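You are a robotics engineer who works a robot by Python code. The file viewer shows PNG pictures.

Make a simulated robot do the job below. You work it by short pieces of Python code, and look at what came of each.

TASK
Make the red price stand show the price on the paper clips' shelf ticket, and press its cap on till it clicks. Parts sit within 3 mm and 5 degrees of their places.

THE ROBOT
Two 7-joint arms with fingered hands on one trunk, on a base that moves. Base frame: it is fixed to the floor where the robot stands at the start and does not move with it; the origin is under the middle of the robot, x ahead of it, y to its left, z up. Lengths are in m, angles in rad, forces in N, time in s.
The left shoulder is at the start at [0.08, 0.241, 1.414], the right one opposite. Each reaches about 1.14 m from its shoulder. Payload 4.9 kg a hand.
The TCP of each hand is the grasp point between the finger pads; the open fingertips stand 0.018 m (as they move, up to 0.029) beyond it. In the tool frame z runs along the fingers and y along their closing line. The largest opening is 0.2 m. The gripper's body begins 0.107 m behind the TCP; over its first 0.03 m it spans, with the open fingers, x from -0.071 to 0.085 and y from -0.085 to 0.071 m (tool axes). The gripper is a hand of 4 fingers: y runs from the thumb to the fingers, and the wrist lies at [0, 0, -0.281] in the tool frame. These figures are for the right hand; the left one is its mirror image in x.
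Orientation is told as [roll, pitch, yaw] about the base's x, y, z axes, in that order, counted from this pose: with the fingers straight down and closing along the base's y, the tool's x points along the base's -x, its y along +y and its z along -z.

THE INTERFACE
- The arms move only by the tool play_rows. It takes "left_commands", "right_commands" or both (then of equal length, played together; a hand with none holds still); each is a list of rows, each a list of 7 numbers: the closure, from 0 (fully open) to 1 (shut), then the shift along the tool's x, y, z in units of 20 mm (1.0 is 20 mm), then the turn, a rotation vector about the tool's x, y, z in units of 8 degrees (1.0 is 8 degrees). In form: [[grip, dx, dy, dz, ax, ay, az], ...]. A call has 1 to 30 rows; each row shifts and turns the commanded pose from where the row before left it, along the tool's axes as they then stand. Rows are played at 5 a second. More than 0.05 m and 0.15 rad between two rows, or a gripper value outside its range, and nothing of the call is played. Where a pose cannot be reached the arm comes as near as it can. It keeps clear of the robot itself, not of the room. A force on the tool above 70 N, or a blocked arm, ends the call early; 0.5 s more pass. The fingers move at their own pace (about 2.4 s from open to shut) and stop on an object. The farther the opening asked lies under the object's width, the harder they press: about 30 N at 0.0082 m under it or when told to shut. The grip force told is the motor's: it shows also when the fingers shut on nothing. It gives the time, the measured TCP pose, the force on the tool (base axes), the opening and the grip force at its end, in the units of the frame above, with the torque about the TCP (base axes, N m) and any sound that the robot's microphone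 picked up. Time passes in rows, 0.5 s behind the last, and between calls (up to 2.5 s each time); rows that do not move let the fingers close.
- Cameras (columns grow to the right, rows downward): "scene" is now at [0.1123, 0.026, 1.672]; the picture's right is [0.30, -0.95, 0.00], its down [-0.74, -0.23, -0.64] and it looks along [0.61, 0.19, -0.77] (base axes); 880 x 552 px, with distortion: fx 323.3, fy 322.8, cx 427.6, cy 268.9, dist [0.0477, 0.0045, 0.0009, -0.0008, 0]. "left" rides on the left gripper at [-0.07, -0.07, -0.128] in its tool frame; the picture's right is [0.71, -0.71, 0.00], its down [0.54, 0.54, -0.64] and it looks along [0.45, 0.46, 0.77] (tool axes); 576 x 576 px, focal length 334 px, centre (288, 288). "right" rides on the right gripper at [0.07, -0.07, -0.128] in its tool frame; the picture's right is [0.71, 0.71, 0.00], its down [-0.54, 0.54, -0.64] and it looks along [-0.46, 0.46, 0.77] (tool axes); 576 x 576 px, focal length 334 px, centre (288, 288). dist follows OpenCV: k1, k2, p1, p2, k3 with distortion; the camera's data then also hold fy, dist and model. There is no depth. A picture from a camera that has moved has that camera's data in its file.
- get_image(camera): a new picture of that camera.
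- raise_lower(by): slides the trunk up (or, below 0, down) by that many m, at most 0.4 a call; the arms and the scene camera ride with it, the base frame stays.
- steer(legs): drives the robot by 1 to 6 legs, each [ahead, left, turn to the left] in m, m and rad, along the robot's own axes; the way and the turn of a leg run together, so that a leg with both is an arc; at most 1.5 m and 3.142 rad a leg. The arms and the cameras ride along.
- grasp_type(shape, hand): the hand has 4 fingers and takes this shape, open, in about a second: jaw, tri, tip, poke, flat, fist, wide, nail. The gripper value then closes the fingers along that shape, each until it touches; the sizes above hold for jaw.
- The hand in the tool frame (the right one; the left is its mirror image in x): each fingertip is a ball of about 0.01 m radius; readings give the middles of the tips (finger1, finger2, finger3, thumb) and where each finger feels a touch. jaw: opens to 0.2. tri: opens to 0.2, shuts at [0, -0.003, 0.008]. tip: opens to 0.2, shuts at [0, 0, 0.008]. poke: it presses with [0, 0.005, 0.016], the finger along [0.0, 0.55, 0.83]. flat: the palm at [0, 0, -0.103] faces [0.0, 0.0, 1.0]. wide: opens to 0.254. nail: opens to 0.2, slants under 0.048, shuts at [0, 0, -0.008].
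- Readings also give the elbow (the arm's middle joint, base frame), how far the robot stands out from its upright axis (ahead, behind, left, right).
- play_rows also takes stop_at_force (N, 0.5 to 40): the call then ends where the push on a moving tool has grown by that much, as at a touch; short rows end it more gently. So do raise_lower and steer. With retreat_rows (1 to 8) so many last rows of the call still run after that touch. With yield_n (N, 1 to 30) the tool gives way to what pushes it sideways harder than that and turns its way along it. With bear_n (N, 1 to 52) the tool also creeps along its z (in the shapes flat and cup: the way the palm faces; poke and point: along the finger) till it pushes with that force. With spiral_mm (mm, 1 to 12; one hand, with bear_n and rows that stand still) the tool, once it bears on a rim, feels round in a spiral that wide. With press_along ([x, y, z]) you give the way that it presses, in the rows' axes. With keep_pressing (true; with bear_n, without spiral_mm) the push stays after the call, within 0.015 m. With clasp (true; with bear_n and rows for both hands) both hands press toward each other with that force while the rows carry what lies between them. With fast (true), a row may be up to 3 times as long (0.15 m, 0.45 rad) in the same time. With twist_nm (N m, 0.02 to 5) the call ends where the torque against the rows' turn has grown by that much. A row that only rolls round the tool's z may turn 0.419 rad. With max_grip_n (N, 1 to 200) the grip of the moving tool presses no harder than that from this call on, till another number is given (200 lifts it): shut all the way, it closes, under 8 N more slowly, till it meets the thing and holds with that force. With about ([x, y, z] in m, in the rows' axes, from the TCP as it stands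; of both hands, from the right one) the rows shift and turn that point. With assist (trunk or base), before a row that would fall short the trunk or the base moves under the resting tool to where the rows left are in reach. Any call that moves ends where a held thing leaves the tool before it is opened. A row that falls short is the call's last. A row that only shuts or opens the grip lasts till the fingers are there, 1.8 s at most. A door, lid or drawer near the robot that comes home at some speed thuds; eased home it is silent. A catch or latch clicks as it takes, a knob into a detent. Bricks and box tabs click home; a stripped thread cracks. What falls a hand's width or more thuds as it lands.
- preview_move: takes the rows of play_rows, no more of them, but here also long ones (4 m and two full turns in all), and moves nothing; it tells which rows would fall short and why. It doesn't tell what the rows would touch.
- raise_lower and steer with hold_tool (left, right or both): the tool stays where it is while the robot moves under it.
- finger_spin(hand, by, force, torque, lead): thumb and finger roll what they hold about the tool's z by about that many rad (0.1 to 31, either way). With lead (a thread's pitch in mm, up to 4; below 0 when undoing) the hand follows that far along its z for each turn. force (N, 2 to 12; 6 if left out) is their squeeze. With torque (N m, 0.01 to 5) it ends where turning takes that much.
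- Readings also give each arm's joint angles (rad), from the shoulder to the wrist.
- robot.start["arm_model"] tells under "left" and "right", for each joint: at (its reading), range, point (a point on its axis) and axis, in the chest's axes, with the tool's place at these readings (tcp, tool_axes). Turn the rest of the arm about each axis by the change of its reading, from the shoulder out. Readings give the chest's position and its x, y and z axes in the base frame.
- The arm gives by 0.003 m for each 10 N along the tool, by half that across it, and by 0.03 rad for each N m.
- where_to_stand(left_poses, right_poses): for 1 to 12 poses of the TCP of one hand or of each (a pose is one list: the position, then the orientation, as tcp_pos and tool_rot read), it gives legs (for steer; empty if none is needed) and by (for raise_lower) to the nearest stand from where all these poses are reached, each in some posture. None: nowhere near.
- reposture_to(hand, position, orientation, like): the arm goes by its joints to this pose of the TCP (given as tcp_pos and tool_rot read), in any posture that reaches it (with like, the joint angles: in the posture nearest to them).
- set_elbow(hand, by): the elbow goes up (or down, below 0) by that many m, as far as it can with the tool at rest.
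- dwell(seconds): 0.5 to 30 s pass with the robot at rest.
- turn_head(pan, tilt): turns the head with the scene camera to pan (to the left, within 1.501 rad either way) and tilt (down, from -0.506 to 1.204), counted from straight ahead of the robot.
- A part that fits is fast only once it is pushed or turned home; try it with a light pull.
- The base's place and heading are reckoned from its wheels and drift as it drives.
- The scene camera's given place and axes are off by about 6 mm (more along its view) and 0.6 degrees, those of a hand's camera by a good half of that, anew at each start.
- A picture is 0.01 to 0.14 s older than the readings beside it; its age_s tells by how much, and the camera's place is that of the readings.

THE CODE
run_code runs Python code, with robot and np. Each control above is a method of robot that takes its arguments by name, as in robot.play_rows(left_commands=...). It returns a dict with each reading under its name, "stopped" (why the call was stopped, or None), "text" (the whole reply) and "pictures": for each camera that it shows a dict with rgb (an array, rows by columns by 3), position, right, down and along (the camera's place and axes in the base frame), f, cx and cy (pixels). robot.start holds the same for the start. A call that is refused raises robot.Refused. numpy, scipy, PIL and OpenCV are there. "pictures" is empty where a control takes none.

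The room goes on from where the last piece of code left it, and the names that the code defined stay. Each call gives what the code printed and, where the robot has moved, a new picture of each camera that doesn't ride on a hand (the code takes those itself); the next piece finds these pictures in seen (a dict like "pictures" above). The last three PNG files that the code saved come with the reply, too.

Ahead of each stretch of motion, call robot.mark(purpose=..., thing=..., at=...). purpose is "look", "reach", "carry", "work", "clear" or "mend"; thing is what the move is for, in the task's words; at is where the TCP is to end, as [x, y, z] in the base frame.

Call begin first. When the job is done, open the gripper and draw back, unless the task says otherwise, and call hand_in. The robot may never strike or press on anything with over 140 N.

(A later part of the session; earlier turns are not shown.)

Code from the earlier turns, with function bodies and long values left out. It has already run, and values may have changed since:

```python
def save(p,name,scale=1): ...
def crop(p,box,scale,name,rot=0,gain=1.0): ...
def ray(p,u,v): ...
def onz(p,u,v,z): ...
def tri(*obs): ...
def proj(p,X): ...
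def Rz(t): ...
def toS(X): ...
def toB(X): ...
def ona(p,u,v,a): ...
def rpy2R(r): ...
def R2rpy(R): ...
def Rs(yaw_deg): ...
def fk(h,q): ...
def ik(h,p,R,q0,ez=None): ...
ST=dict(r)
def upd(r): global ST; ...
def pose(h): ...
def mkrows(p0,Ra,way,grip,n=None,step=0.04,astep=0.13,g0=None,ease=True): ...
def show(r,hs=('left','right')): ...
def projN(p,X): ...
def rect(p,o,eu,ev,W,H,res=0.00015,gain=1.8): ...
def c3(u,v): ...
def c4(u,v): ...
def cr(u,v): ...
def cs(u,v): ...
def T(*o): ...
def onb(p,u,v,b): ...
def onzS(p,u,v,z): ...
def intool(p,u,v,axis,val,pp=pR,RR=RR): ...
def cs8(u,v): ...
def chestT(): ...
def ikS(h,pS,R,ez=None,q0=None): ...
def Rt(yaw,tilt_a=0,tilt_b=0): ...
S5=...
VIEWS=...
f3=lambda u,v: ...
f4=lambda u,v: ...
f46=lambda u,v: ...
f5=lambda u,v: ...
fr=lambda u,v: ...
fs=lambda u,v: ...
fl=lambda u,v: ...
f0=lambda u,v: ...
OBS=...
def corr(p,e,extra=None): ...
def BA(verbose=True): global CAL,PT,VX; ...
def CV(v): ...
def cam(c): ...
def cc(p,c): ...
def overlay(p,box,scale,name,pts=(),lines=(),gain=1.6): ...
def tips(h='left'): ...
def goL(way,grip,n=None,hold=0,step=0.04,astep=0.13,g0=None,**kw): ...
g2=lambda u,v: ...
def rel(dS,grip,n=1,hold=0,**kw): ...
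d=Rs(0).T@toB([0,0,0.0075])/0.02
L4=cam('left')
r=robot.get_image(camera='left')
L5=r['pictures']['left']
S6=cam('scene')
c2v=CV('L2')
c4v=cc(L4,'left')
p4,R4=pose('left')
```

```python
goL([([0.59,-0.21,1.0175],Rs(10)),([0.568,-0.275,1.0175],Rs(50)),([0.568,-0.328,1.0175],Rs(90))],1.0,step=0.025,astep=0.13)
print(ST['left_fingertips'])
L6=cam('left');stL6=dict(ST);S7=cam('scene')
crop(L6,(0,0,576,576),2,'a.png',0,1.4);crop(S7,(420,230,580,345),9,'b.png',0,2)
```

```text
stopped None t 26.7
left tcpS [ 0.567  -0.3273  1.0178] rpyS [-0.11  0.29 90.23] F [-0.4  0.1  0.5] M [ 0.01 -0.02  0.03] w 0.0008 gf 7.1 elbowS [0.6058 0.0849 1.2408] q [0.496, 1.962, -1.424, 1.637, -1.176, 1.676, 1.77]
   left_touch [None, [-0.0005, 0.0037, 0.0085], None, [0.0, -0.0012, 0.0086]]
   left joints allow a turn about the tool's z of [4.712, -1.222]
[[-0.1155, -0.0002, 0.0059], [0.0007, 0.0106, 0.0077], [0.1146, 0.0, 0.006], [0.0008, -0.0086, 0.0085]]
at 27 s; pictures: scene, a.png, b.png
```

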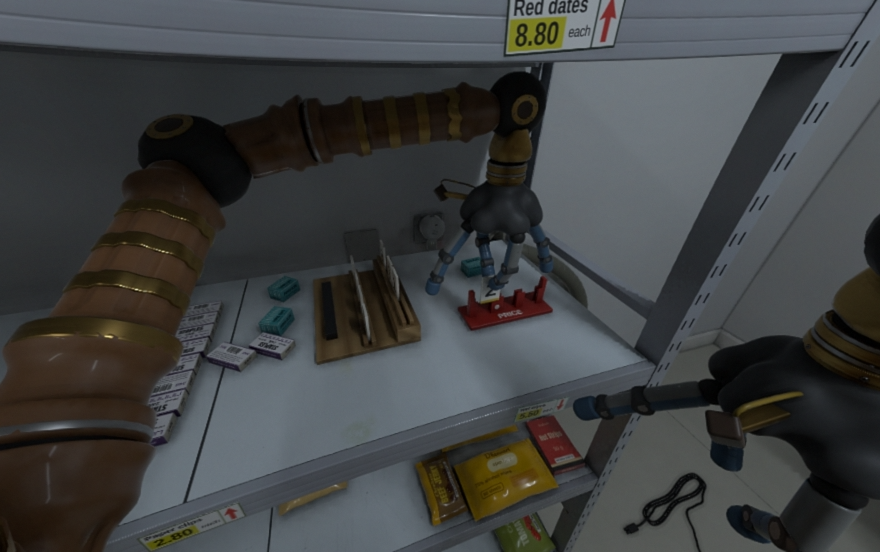

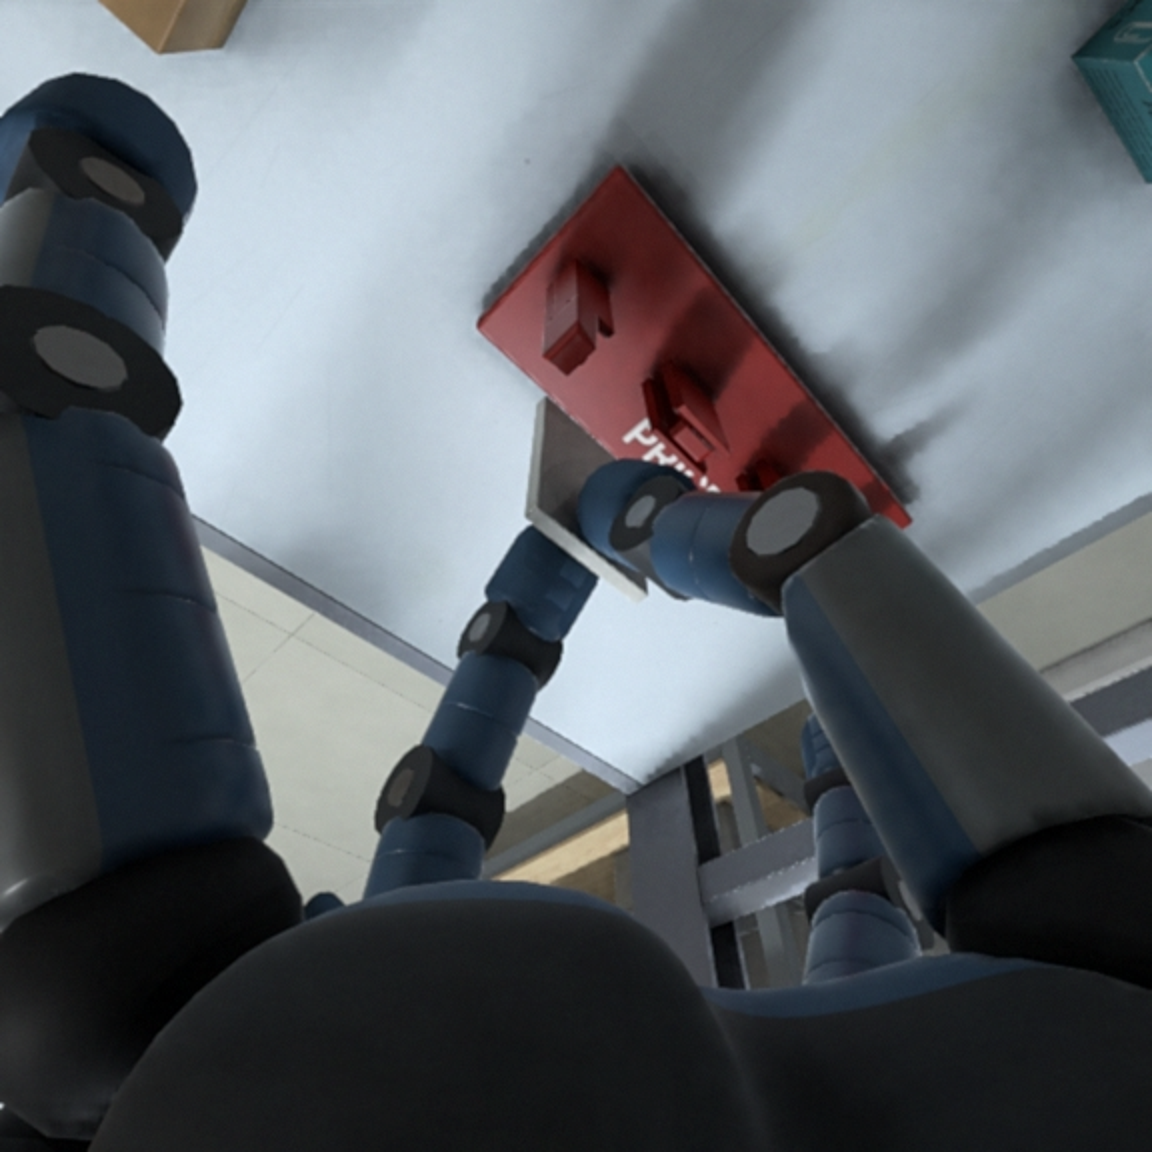

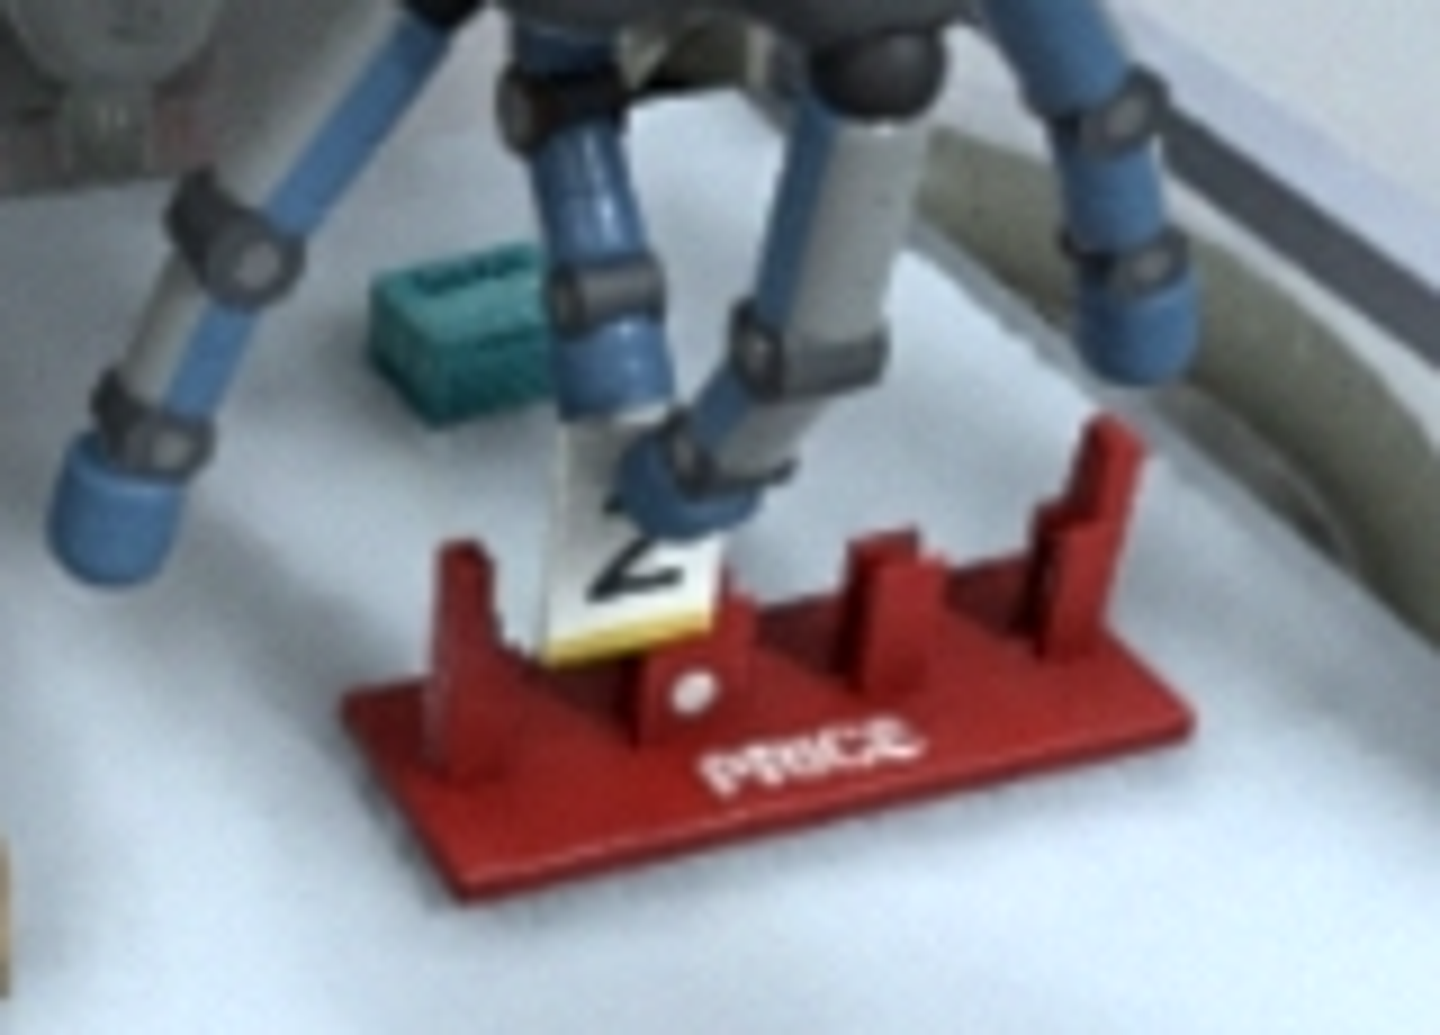

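```python
crop(L6,(230,70,410,260),7,'a.png',0,2.6)
```

```text
at 27 s; pictures: a.png
```

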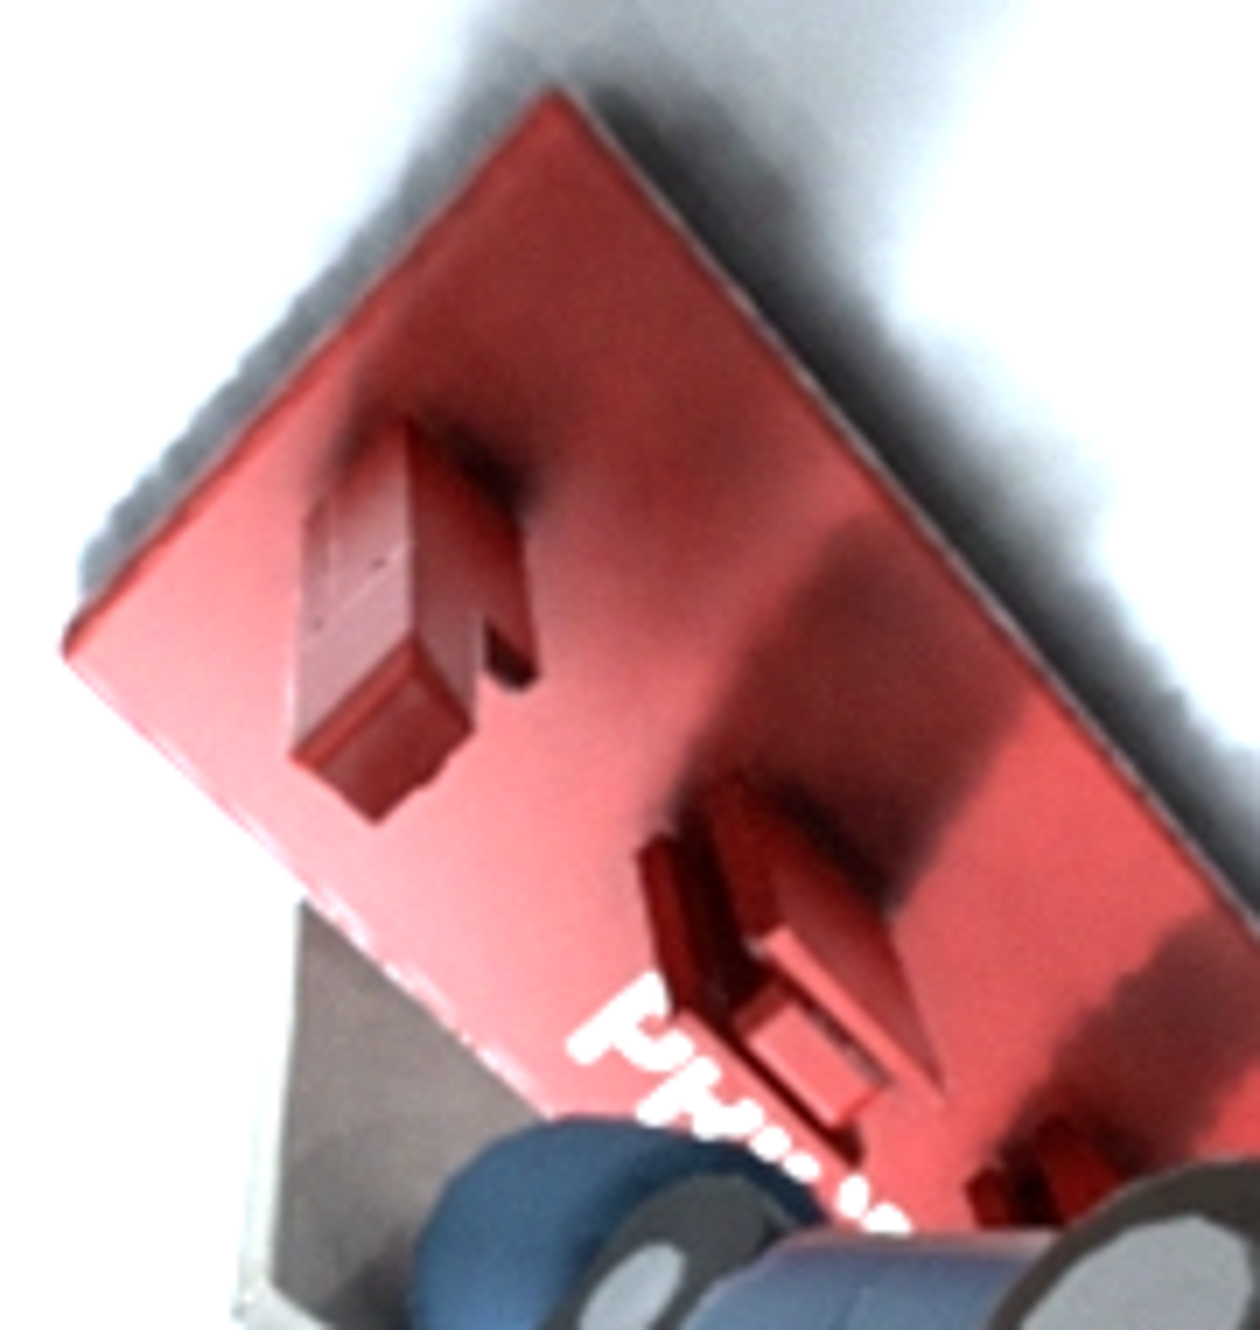

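```python
VIEWS['L4']=(L4,'left');VIEWS['L6']=(L6,'left');VIEWS['S7']=(S7,'scene')
g4=lambda u,v:('L4',130+u/4,100+v/4)
g5=lambda u,v:('L4',410+u/8,v/8)
g6=lambda u,v:('L6',230+u/7,70+v/7)
g7=lambda u,v:('S7',420+u/9,230+v/9)
OBS['c1n'].append(g4(390,421));OBS['c1f'].append(g4(90,175));OBS['c9f'].append(g4(265,714));OBS['rackFL'].append(g4(288,903))
OBS['rackFRt']+=[g4(896,491),('L6',162/2,53/2)];OBS['rackFRb']+=[g4(867,393),('L6',222/2,47/2)]
OBS['capNL'].append(g4(155,808));OBS['capNR'].append(g4(207,758));OBS['capNRb'].append(g4(222,720))
OBS['stBL']+=[g6(555,88),g5(108,35),g7(340,700)]
OBS['stFL']=[g6(60,655),g5(585,835),fs(140,497)]
OBS['postL']+=[g6(393,747),g5(1060,378),g7(462,550)]
OBS['postR']+=[g7(1117,432)];OBS['dot']+=[g7(694,692)];OBS['stFLb']+=[g7(465,903)];OBS['stFRb']+=[g7(1190,738)]
OBS['LfootB']=[g6(408,415),g5(450,288)]
OBS['LfootF']=[g6(303,520),g5(525,445),fs(205,392)]
OBS['LlipBt']=[g6(538,672),g5(978,72),fs(326,203)]
OBS['LlipBf']=[g6(520,510),g5(650,80)]
OBS['P1BL']=[g6(778,928),fs(515,233),f5(555,425)]
OBS['P1BR']=[g6(945,1090),fs(662,250),f5(712,398)]
OBS['P1FL']=[g6(672,1015),fs(508,288)]
OBS['P1FR']=[g6(852,1170),fs(660,302)]
OBS['P1footFL']=[g6(635,850),fs(478,435),f5(572,682)]
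OBS['P2BL']=[fs(852,281),f5(900,355)];OBS['P2BR']=[fs(962,290),f5(1010,338)]
OBS['RlipB']=[fs(1160,323),f5(1195,298)]
BA(False)
for k in ['stBL','stFL','stFLb','stFRb','postL','postR','LfootB','LfootF','LlipBt','LlipBf','P1BL','P1BR','P1FL','P1FR','P1footFL','P2BL','P2BR','RlipB','c2n','c2f','c1n']:
    print(k,PT[k],[(v,round(float(np.linalg.norm(proj(CV(v),toB(PT[k]))-[u,w])),1)) for v,u,w in OBS[k]])
c6=CV('L6')
for nm,u,v,zz in [('web',815,1060,0.947),('web L back',790,1003,0.947),('web L front',752,1040,0.947),('web R back',880,1080,0.947),('web R front',842,1122,0.947),('post BR',468,730,0.972),('post FR',375,825,0.972),('P1 foot BL',735,770,0.91),('P1 foot FL in',668,832,0.91),('P1 foot BL in',705,795,0.91),('P1 foot BR',890,915,0.91)]:
    print(nm,onzS(c6,230+u/7,70+v/7,zz))
print('BR',onzS(c6,911/2,520/2,0.909))
c7=CV('S7')
print('card bot corner',[(toS(x[0]),x[1]) for x in [tri((c6,130+551/4,100+408/4),(c7,420+545/9,230+668/9)),tri((c6,130+533/4,100+637/4),(c7,420+558/9,230+425/9))]], ona(c7,420+712/9,230+628/9,0.564))
```

```text
cost 77.5417311739782 ball 0.04021397349371116
scene [1.8 0.6 7.9] [-0.02 -0.09 -0.42]
left [-4.4 -1.  -2.9] [ 0.12 -0.05  0.4 ]
right [-1.1  0.1  5.5] [-0.09  0.2   0.26]
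stBL [ 0.6221 -0.2861  0.9104] [('S5', 0.3), ('Rr', 0.5), ('S', 0.9), ('L6', 0.1), ('L4', 0.3), ('S7', 0.4)]
stFL [ 0.5537 -0.2866  0.9118] [('L6', 0.2), ('L4', 0.2), ('Rr', 0.2)]
stFLb [ 0.5513 -0.2866  0.9069] [('S5', 0.3), ('Rr', 0.2), ('S7', 0.2)]
stFRb [ 0.5532 -0.4742  0.9047] [('S5', 0.1), ('Rr', 0.0), ('S7', 0.2)]
postL [ 0.5882 -0.2993  0.9744] [('S5', 0.4), ('Rr', 0.5), ('S', 0.7), ('L6', 0.4), ('L4', 0.1), ('S7', 0.7)]
postR [ 0.5836 -0.4601  0.9751] [('S5', 0.1), ('Rr', 0.0), ('S7', 0.1)]
LfootB [ 0.5948 -0.2945  0.9157] [('L6', 0.6), ('L4', 0.4)]
LfootF [ 0.581  -0.2949  0.9124] [('L6', 0.5), ('L4', 0.5), ('Rr', 0.4)]
LlipBt [ 0.5946 -0.3104  0.9507] [('L6', 0.2), ('L4', 0.2), ('Rr', 0.1)]
LlipBf [ 0.5975 -0.307   0.9212] [('L6', 0.1), ('L4', 0.1)]
P1BL [ 0.594  -0.343   0.9502] [('L6', 0.1), ('Rr', 0.2), ('S5', 0.2)]
P1BR [ 0.5945 -0.3678  0.9496] [('L6', 0.4), ('Rr', 0.5), ('S5', 0.5)]
P1FL [ 0.5811 -0.3431  0.949 ] [('L6', 0.2), ('Rr', 0.4)]
P1FR [ 0.5826 -0.3684  0.9492] [('L6', 0.1), ('Rr', 0.3)]
P1footFL [ 0.5808 -0.3433  0.9119] [('L6', 0.5), ('Rr', 1.4), ('S5', 0.2)]
P2BL [ 0.5937 -0.4002  0.9501] [('Rr', 0.2), ('S5', 0.3)]
P2BR [ 0.5927 -0.4177  0.9517] [('Rr', 0.2), ('S5', 0.2)]
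RlipB [ 0.5925 -0.45    0.951 ] [('Rr', 0.2), ('S5', 0.3)]
c2n [ 0.5797 -0.1629  1.0003] [('L1', 0.2), ('S3', 0.5), ('S4', 0.1), ('Rr', 0.5), ('L2', 0.3)]
c2f [ 0.6188 -0.1629  1.0005] [('L1', 0.3), ('S3', 0.3), ('S4', 0.2), ('Rr', 0.3), ('L2', 0.2)]
c1n [ 0.6432 -0.1631  1.001 ] [('L1', 0.2), ('S3', 0.3), ('S4', 0.2), ('Rr', 0.5), ('L2', 0.2), ('L4', 0.2)]
web [ 0.5871 -0.3576  0.947 ]
web L back [ 0.5892 -0.3512  0.947 ]
web L front [ 0.5842 -0.3516  0.947 ]
web R back [ 0.5901 -0.3637  0.947 ]
web R front [ 0.5847 -0.3648  0.947 ]
post BR [ 0.5923 -0.3033  0.972 ]
post FR [ 0.5819 -0.3036  0.972 ]
P1 foot BL [ 0.5935 -0.3446  0.91  ]
P1 foot FL in [ 0.5841 -0.3447  0.91  ]
P1 foot BL in [ 0.5895 -0.3444  0.91  ]
P1 foot BR [ 0.5949 -0.3691  0.91  ]
BR [ 0.6211 -0.4753  0.909 ]
card bot corner [(array([ 0.5641, -0.3074,  0.9574]), [0.00011328970355092187, 0.00011328970355092456]), (array([ 0.5656, -0.3059,  1.0198]), [0.0008175773063771285, 0.0008175773063771663])] [ 0.564  -0.3475  0.959 ]
at 27 s; pictures: none, as the robot has not moved
```

```python
robot.mark(purpose='carry',thing='digit card 2',at=toB([0.5888,-0.3265,0.979]).tolist())
goL([([0.5888,-0.3266,1.0145],Rs(90))],1.0,n=3)
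L7=cam('left');stL7=dict(ST);S8=cam('scene')
def boxlines(lo,hi,R=np.eye(3),p=np.zeros(3),S_=True):
    import itertools
    C=[np.array(c) for c in itertools.product(*zip(lo,hi))]
    f=(lambda c:toB(c)) if S_ else (lambda c:p+R@c)
    return [(f(a),f(b)) for i,a in enumerate(C) for b in C[i+1:] if np.sum(a!=b)==1]
crop(L7,(210,130,370,310),7,'a.png',0,2.2)
crop(S8,(450,255,560,335),12,'b.png',0,2)
```

```text
stopped None t 27.7
left tcpS [ 0.5895 -0.326   1.0131] rpyS [-0.11 -0.11 89.88] F [ 1.1 -0.3 -1.2] M [-0.04 -0.02 -0.01] w 0.0008 gf 7.1 elbowS [0.6064 0.0874 1.2361] q [0.501, 1.951, -1.438, 1.597, -1.189, 1.684, 1.717]
   left_touch [None, [0.0002, 0.0045, 0.0081], None, [-0.001, -0.0014, 0.0078]]
   left joints allow a turn about the tool's z of [4.712, -1.396]
at 28 s; pictures: scene, a.png, b.png
```

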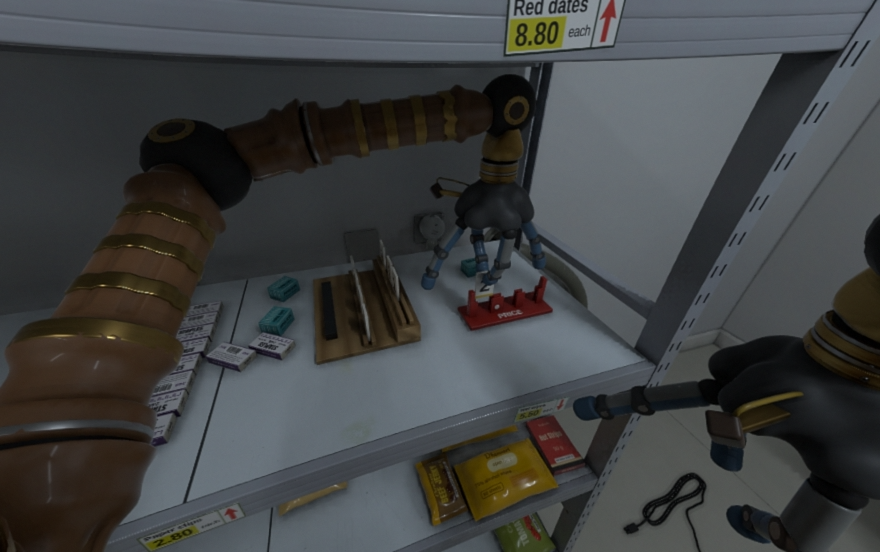

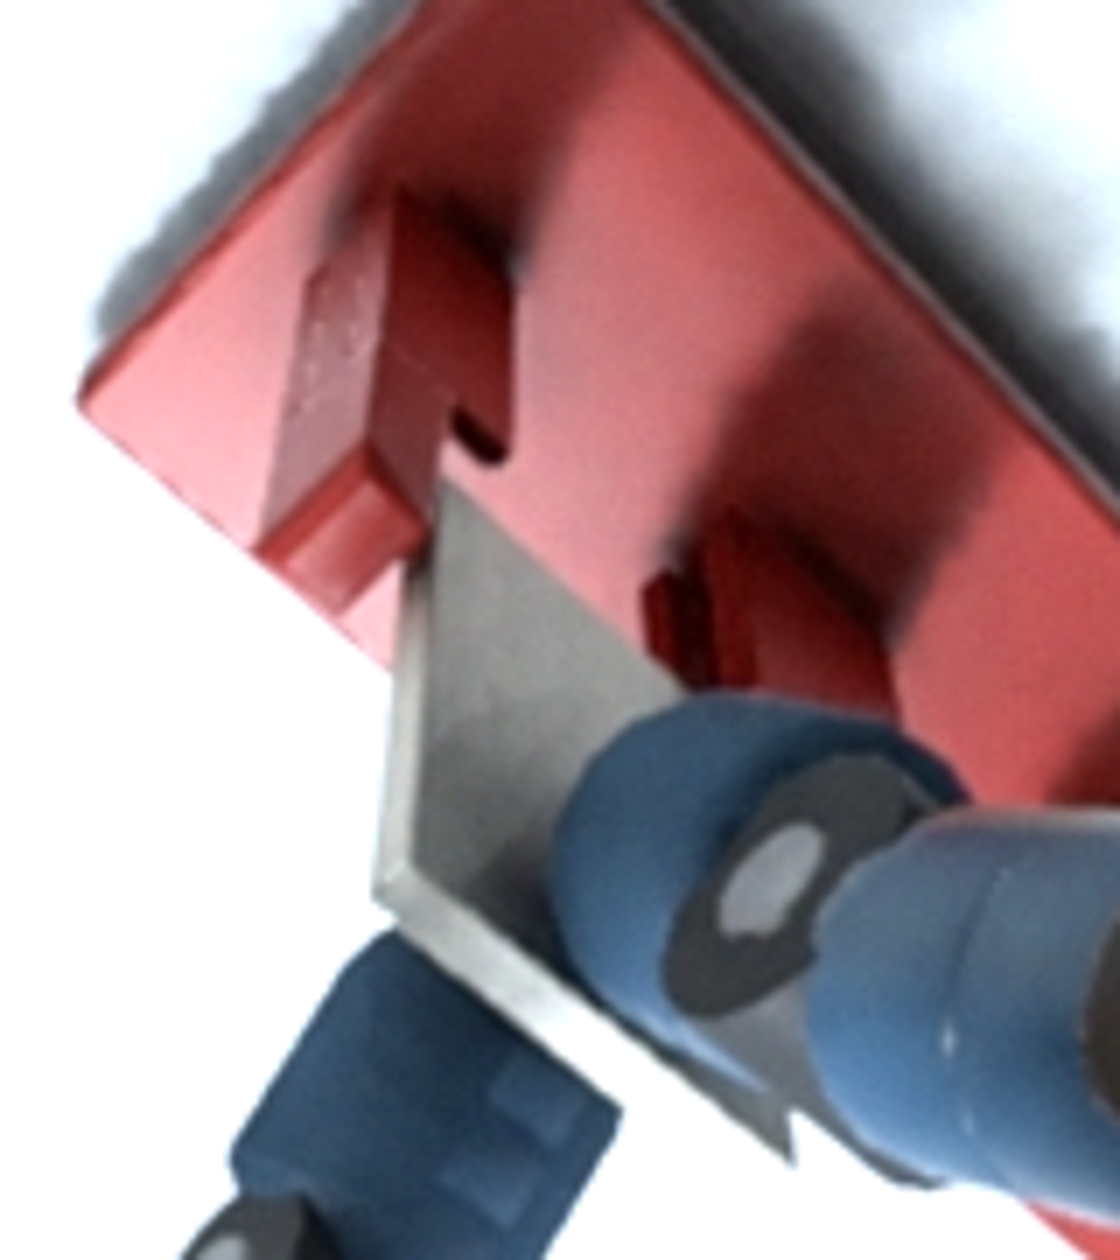

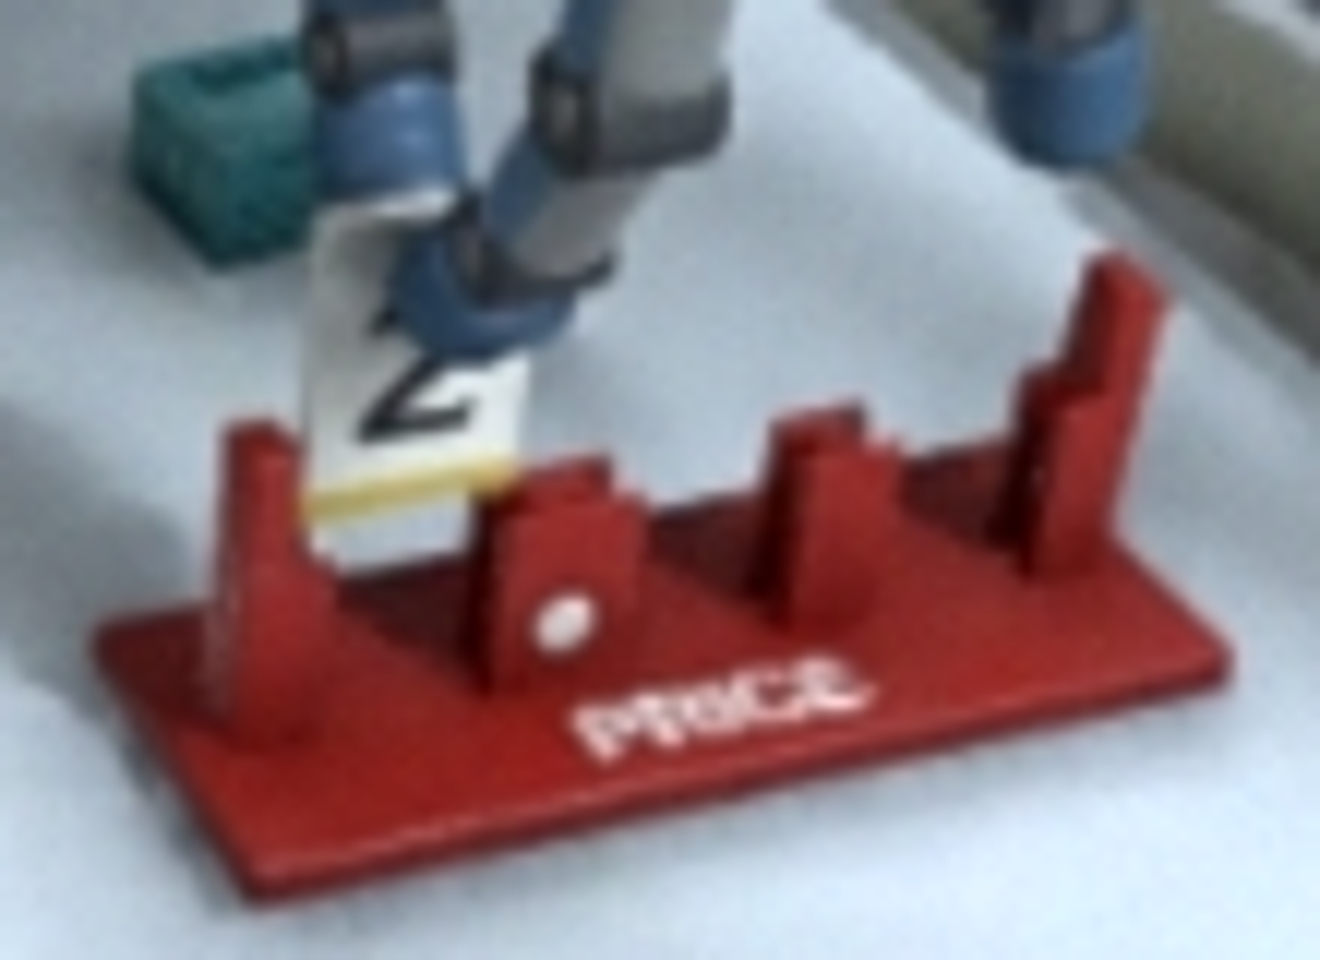

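```python
c7l=cc(L7,'left');c8=cc(S8,'scene')
h7=lambda u,v:(c7l,210+u/7,130+v/7)
print('card corner',[onzS(*h7(443,473),z) for z in (0.951,0.953,0.955)],'edge',onzS(*h7(690,690),0.953))
print('lip outer',onzS(*h7(510,452),0.9505),'lip inner',onzS(*h7(490,467),0.9495),'post FL',onzS(*h7(252,550),0.972),'post BL',onzS(*h7(367,443),0.972), 'stFL',onzS(*h7(76,402),0.9118))
print('scene',T(h7(443,473),(c8,450+302/12,255+522/12)))
print('scene edge',ona(c8,450+305/12,255+527/12,0.5865),ona(c8,450+520/12,255+484/12,0.5865))
```

```text
card corner [array([ 0.5893, -0.3068,  0.951 ]), array([ 0.59  , -0.3062,  0.953 ]), array([ 0.5907, -0.3056,  0.955 ])] edge [ 0.5904 -0.337   0.953 ]
lip outer [ 0.5946 -0.3098  0.9505] lip inner [ 0.5921 -0.3098  0.9495] post FL [ 0.5814 -0.2943  0.972 ] post BL [ 0.5945 -0.2948  0.972 ] stFL [ 0.5545 -0.2859  0.9118]
scene (array([ 0.5894, -0.3075,  0.9524]), array([1.1, 1.1]))
scene edge [ 0.5865 -0.3078  0.9538] [ 0.5865 -0.3476  0.9537]
at 28 s; pictures: none, as the robot has not moved
```

```python
r=rel([0,0,-0.0265],1.0,n=6,stop_at_force=3)
print(ST['left_fingertips'])
L8=cam('left');S9=cam('scene')
crop(L8,(210,130,370,310),6,'a.png',0,2.2)
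crop(S9,(450,255,560,335),10,'b.png',0,2)
```

```text
stopped None t 29.4
left tcpS [ 0.5886 -0.3257  0.9868] rpyS [-0.17 -0.23 89.88] F [-0.8 -0.8 -1.1] M [ 0.   -0.04 -0.02] w 0.0008 gf 7.3 elbowS [0.6108 0.0881 1.2208] q [0.503, 1.925, -1.466, 1.627, -1.215, 1.651, 1.73]
   left_touch [None, [-0.0002, 0.004, 0.0087], None, [0.0004, -0.0015, 0.0084]]
   left joints allow a turn about the tool's z of [4.712, -1.396]
[[-0.1155, -0.0002, 0.0059], [0.0007, 0.0106, 0.0077], [0.1146, 0.0, 0.006], [0.0008, -0.0086, 0.0085]]
at 29 s; pictures: scene, a.png, b.png
```

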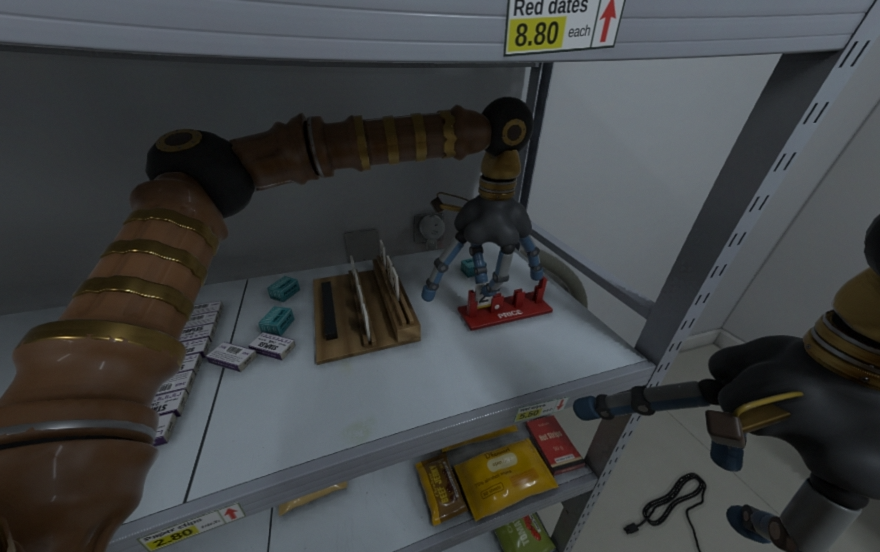

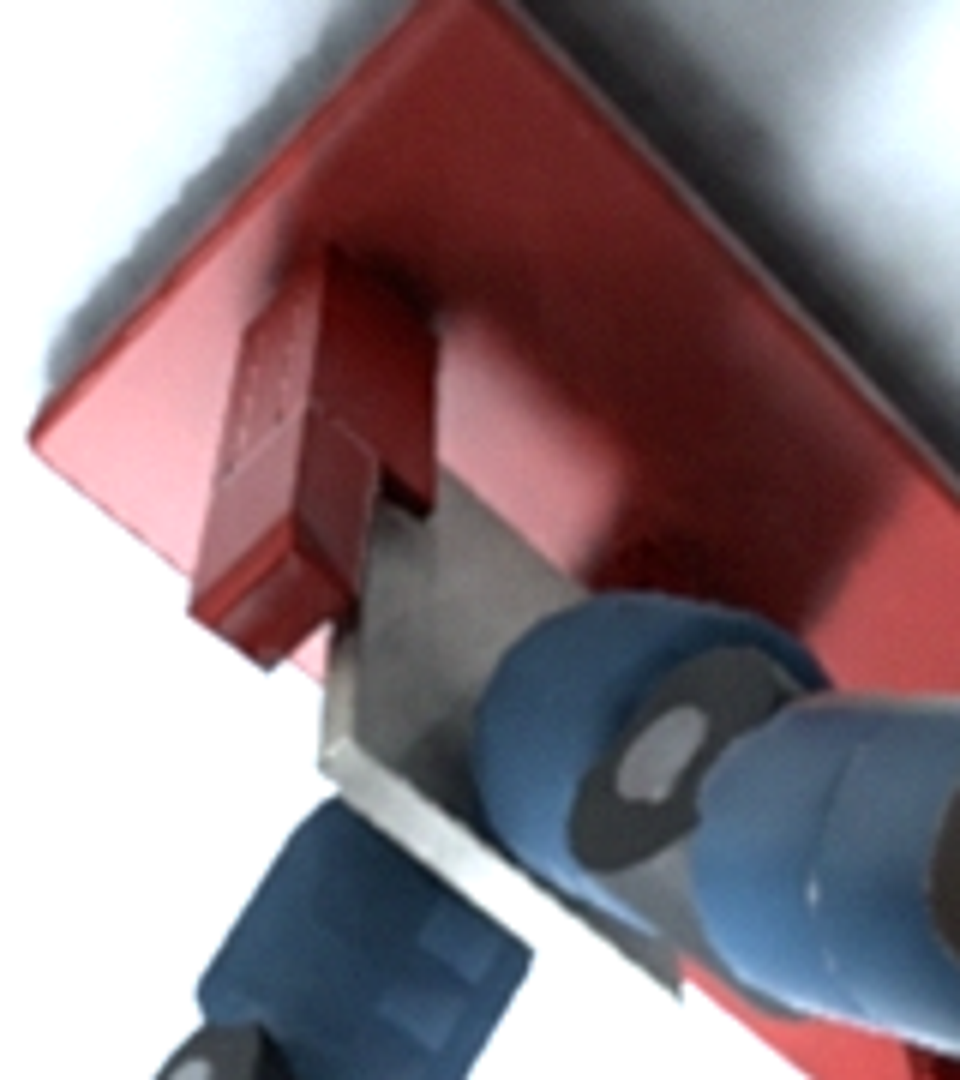

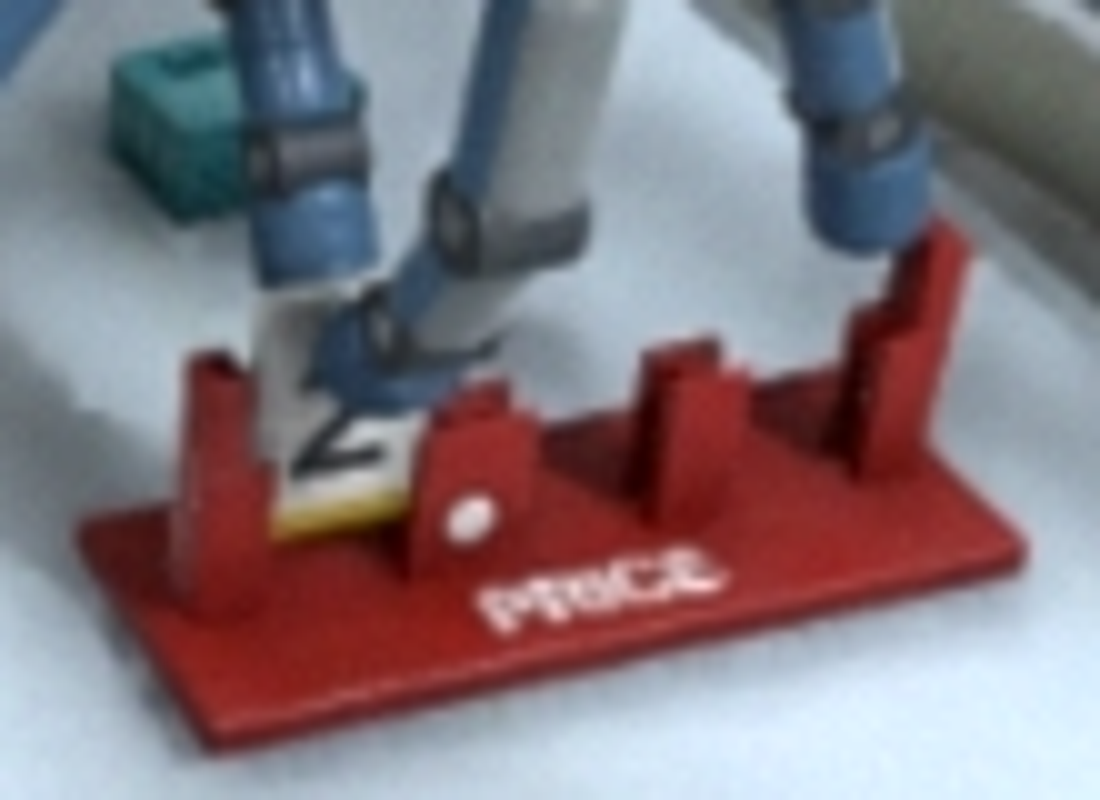

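```python
robot.mark(purpose='clear',thing='digit card 2',at=toB([0.5886,-0.3257,1.0]).tolist())
r=upd(robot.play_rows(left_commands=[[0.87,0,0,0,0,0,0]]));show(r,('left',));print(ST['left_fingertips'])
L9=cam('left');S10=cam('scene');stL9=dict(ST)
crop(L9,(210,130,370,310),6,'a.png',0,2.2)
crop(S10,(450,255,560,335),10,'b.png',0,2)
```

```text
stopped None t 30.8
left tcpS [ 0.5886 -0.3256  0.9868] rpyS [-0.11 -0.23 89.88] F [0.4 0.1 0.4] M [-0.03  0.02 -0.01] w 0.0255 gf 0.0 elbowS [0.6108 0.0881 1.2208] q [0.503, 1.925, -1.466, 1.627, -1.215, 1.651, 1.73]
   left_mean force [0.3, -0.02, 0.02]
   right_mean force [-0.14, 0.2, 0.12]
   left joints allow a turn about the tool's z of [4.712, -1.396]
[[-0.1434, 0.0001, -0.0096], [-0.0003, 0.0227, 0.0079], [0.1441, 0.0003, -0.0112], [-0.0004, -0.0224, 0.0076]]
at 31 s; pictures: scene, a.png, b.png
```

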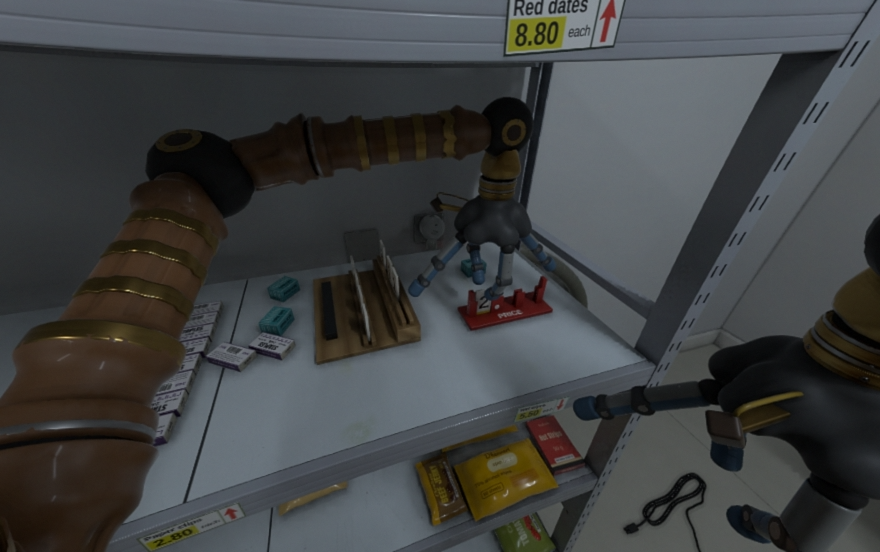

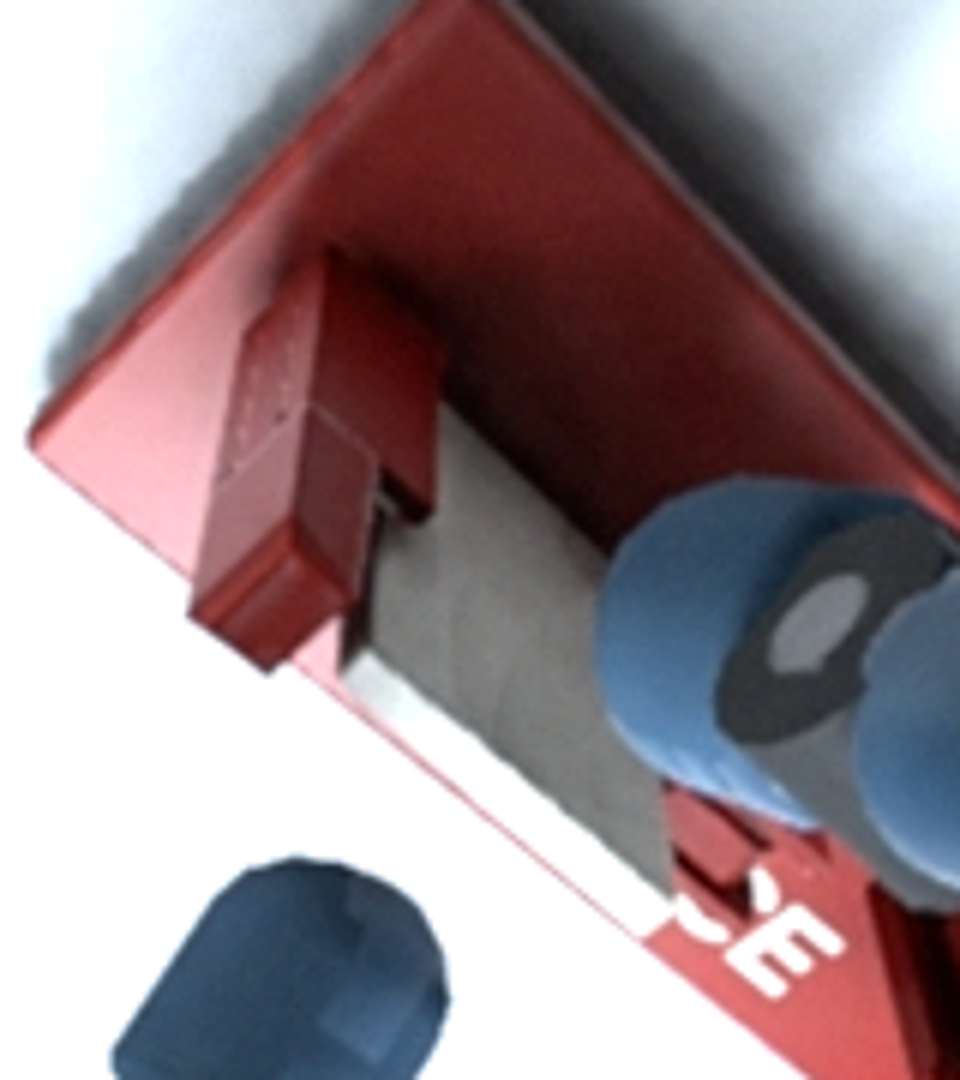

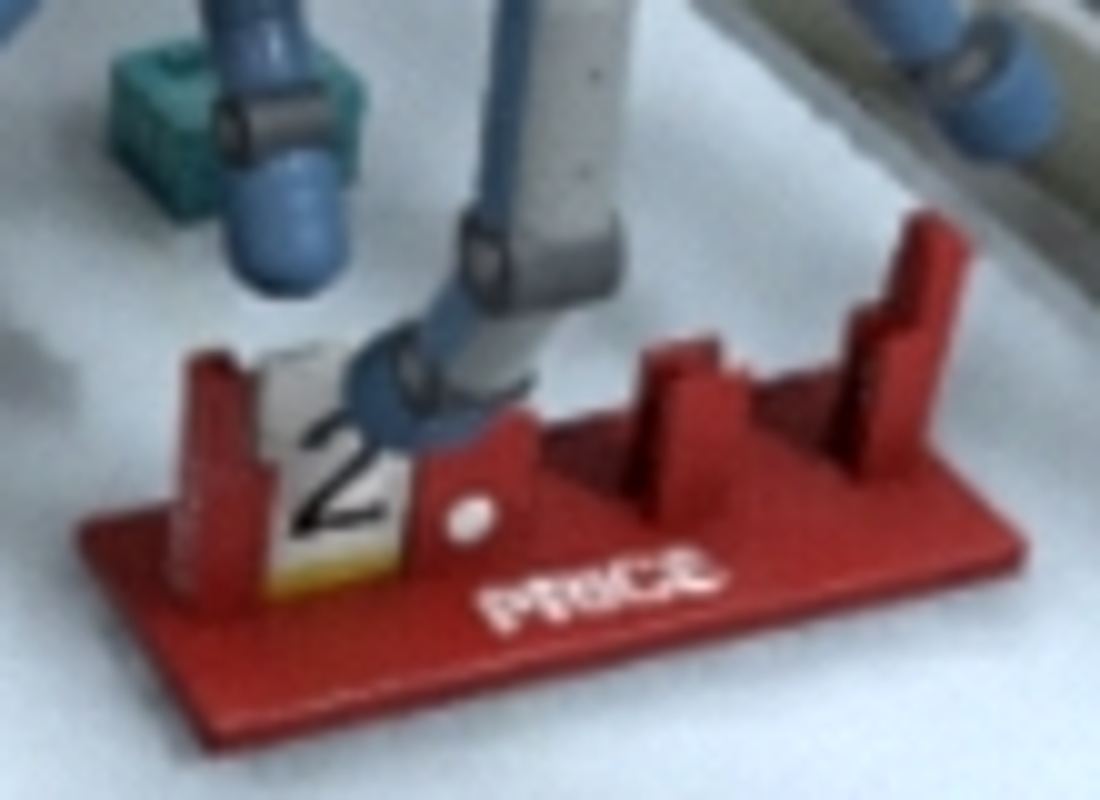

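```python
for k in ['c8n','c8f','c6f','c0n','c0f','cxf','plateTR','plateTL','capNL','capNR','capFR','capFL','capNRb']: print(k,PT[k])
c4s=CV('S4')
print('lip',ona(c4s,400,127/2,0.376),ona(c4s,650,128/2,0.376),ona(c4s,400,134/2,0.9))
crop(S7,(470,40,570,140),9,'a.png',0,2.5)
crop(L6,(300,370,576,510),5,'b.png',0,1.6)
crop(S5,(490,190,680,380),6,'c.png',0,1.8)
```

```text
c8n [ 0.7731 -0.1636  1.001 ]
c8f [ 0.8106 -0.1636  1.0007]
c6f [ 0.7462 -0.1633  1.0009]
c0n [ 0.7055 -0.0913  0.9728]
c0f [ 0.7466 -0.0914  0.9704]
cxf [ 0.8126 -0.0917  0.9701]
plateTR [ 0.9579 -0.1788  0.9618]
plateTL [ 0.9494 -0.0906  0.965 ]
capNL [ 0.6074 -0.017   0.9256]
capNR [ 0.6072 -0.036   0.9244]
capFR [ 0.7817 -0.0362  0.9275]
capFL [ 0.7837 -0.017   0.9259]
capNRb [ 0.6071 -0.0364  0.9115]
lip [ 0.376  -0.1138  1.3485] [ 0.376  -0.3252  1.3467] [ 0.9    -0.2451  1.3443]
at 31 s; pictures: a.png, b.png, c.png
```

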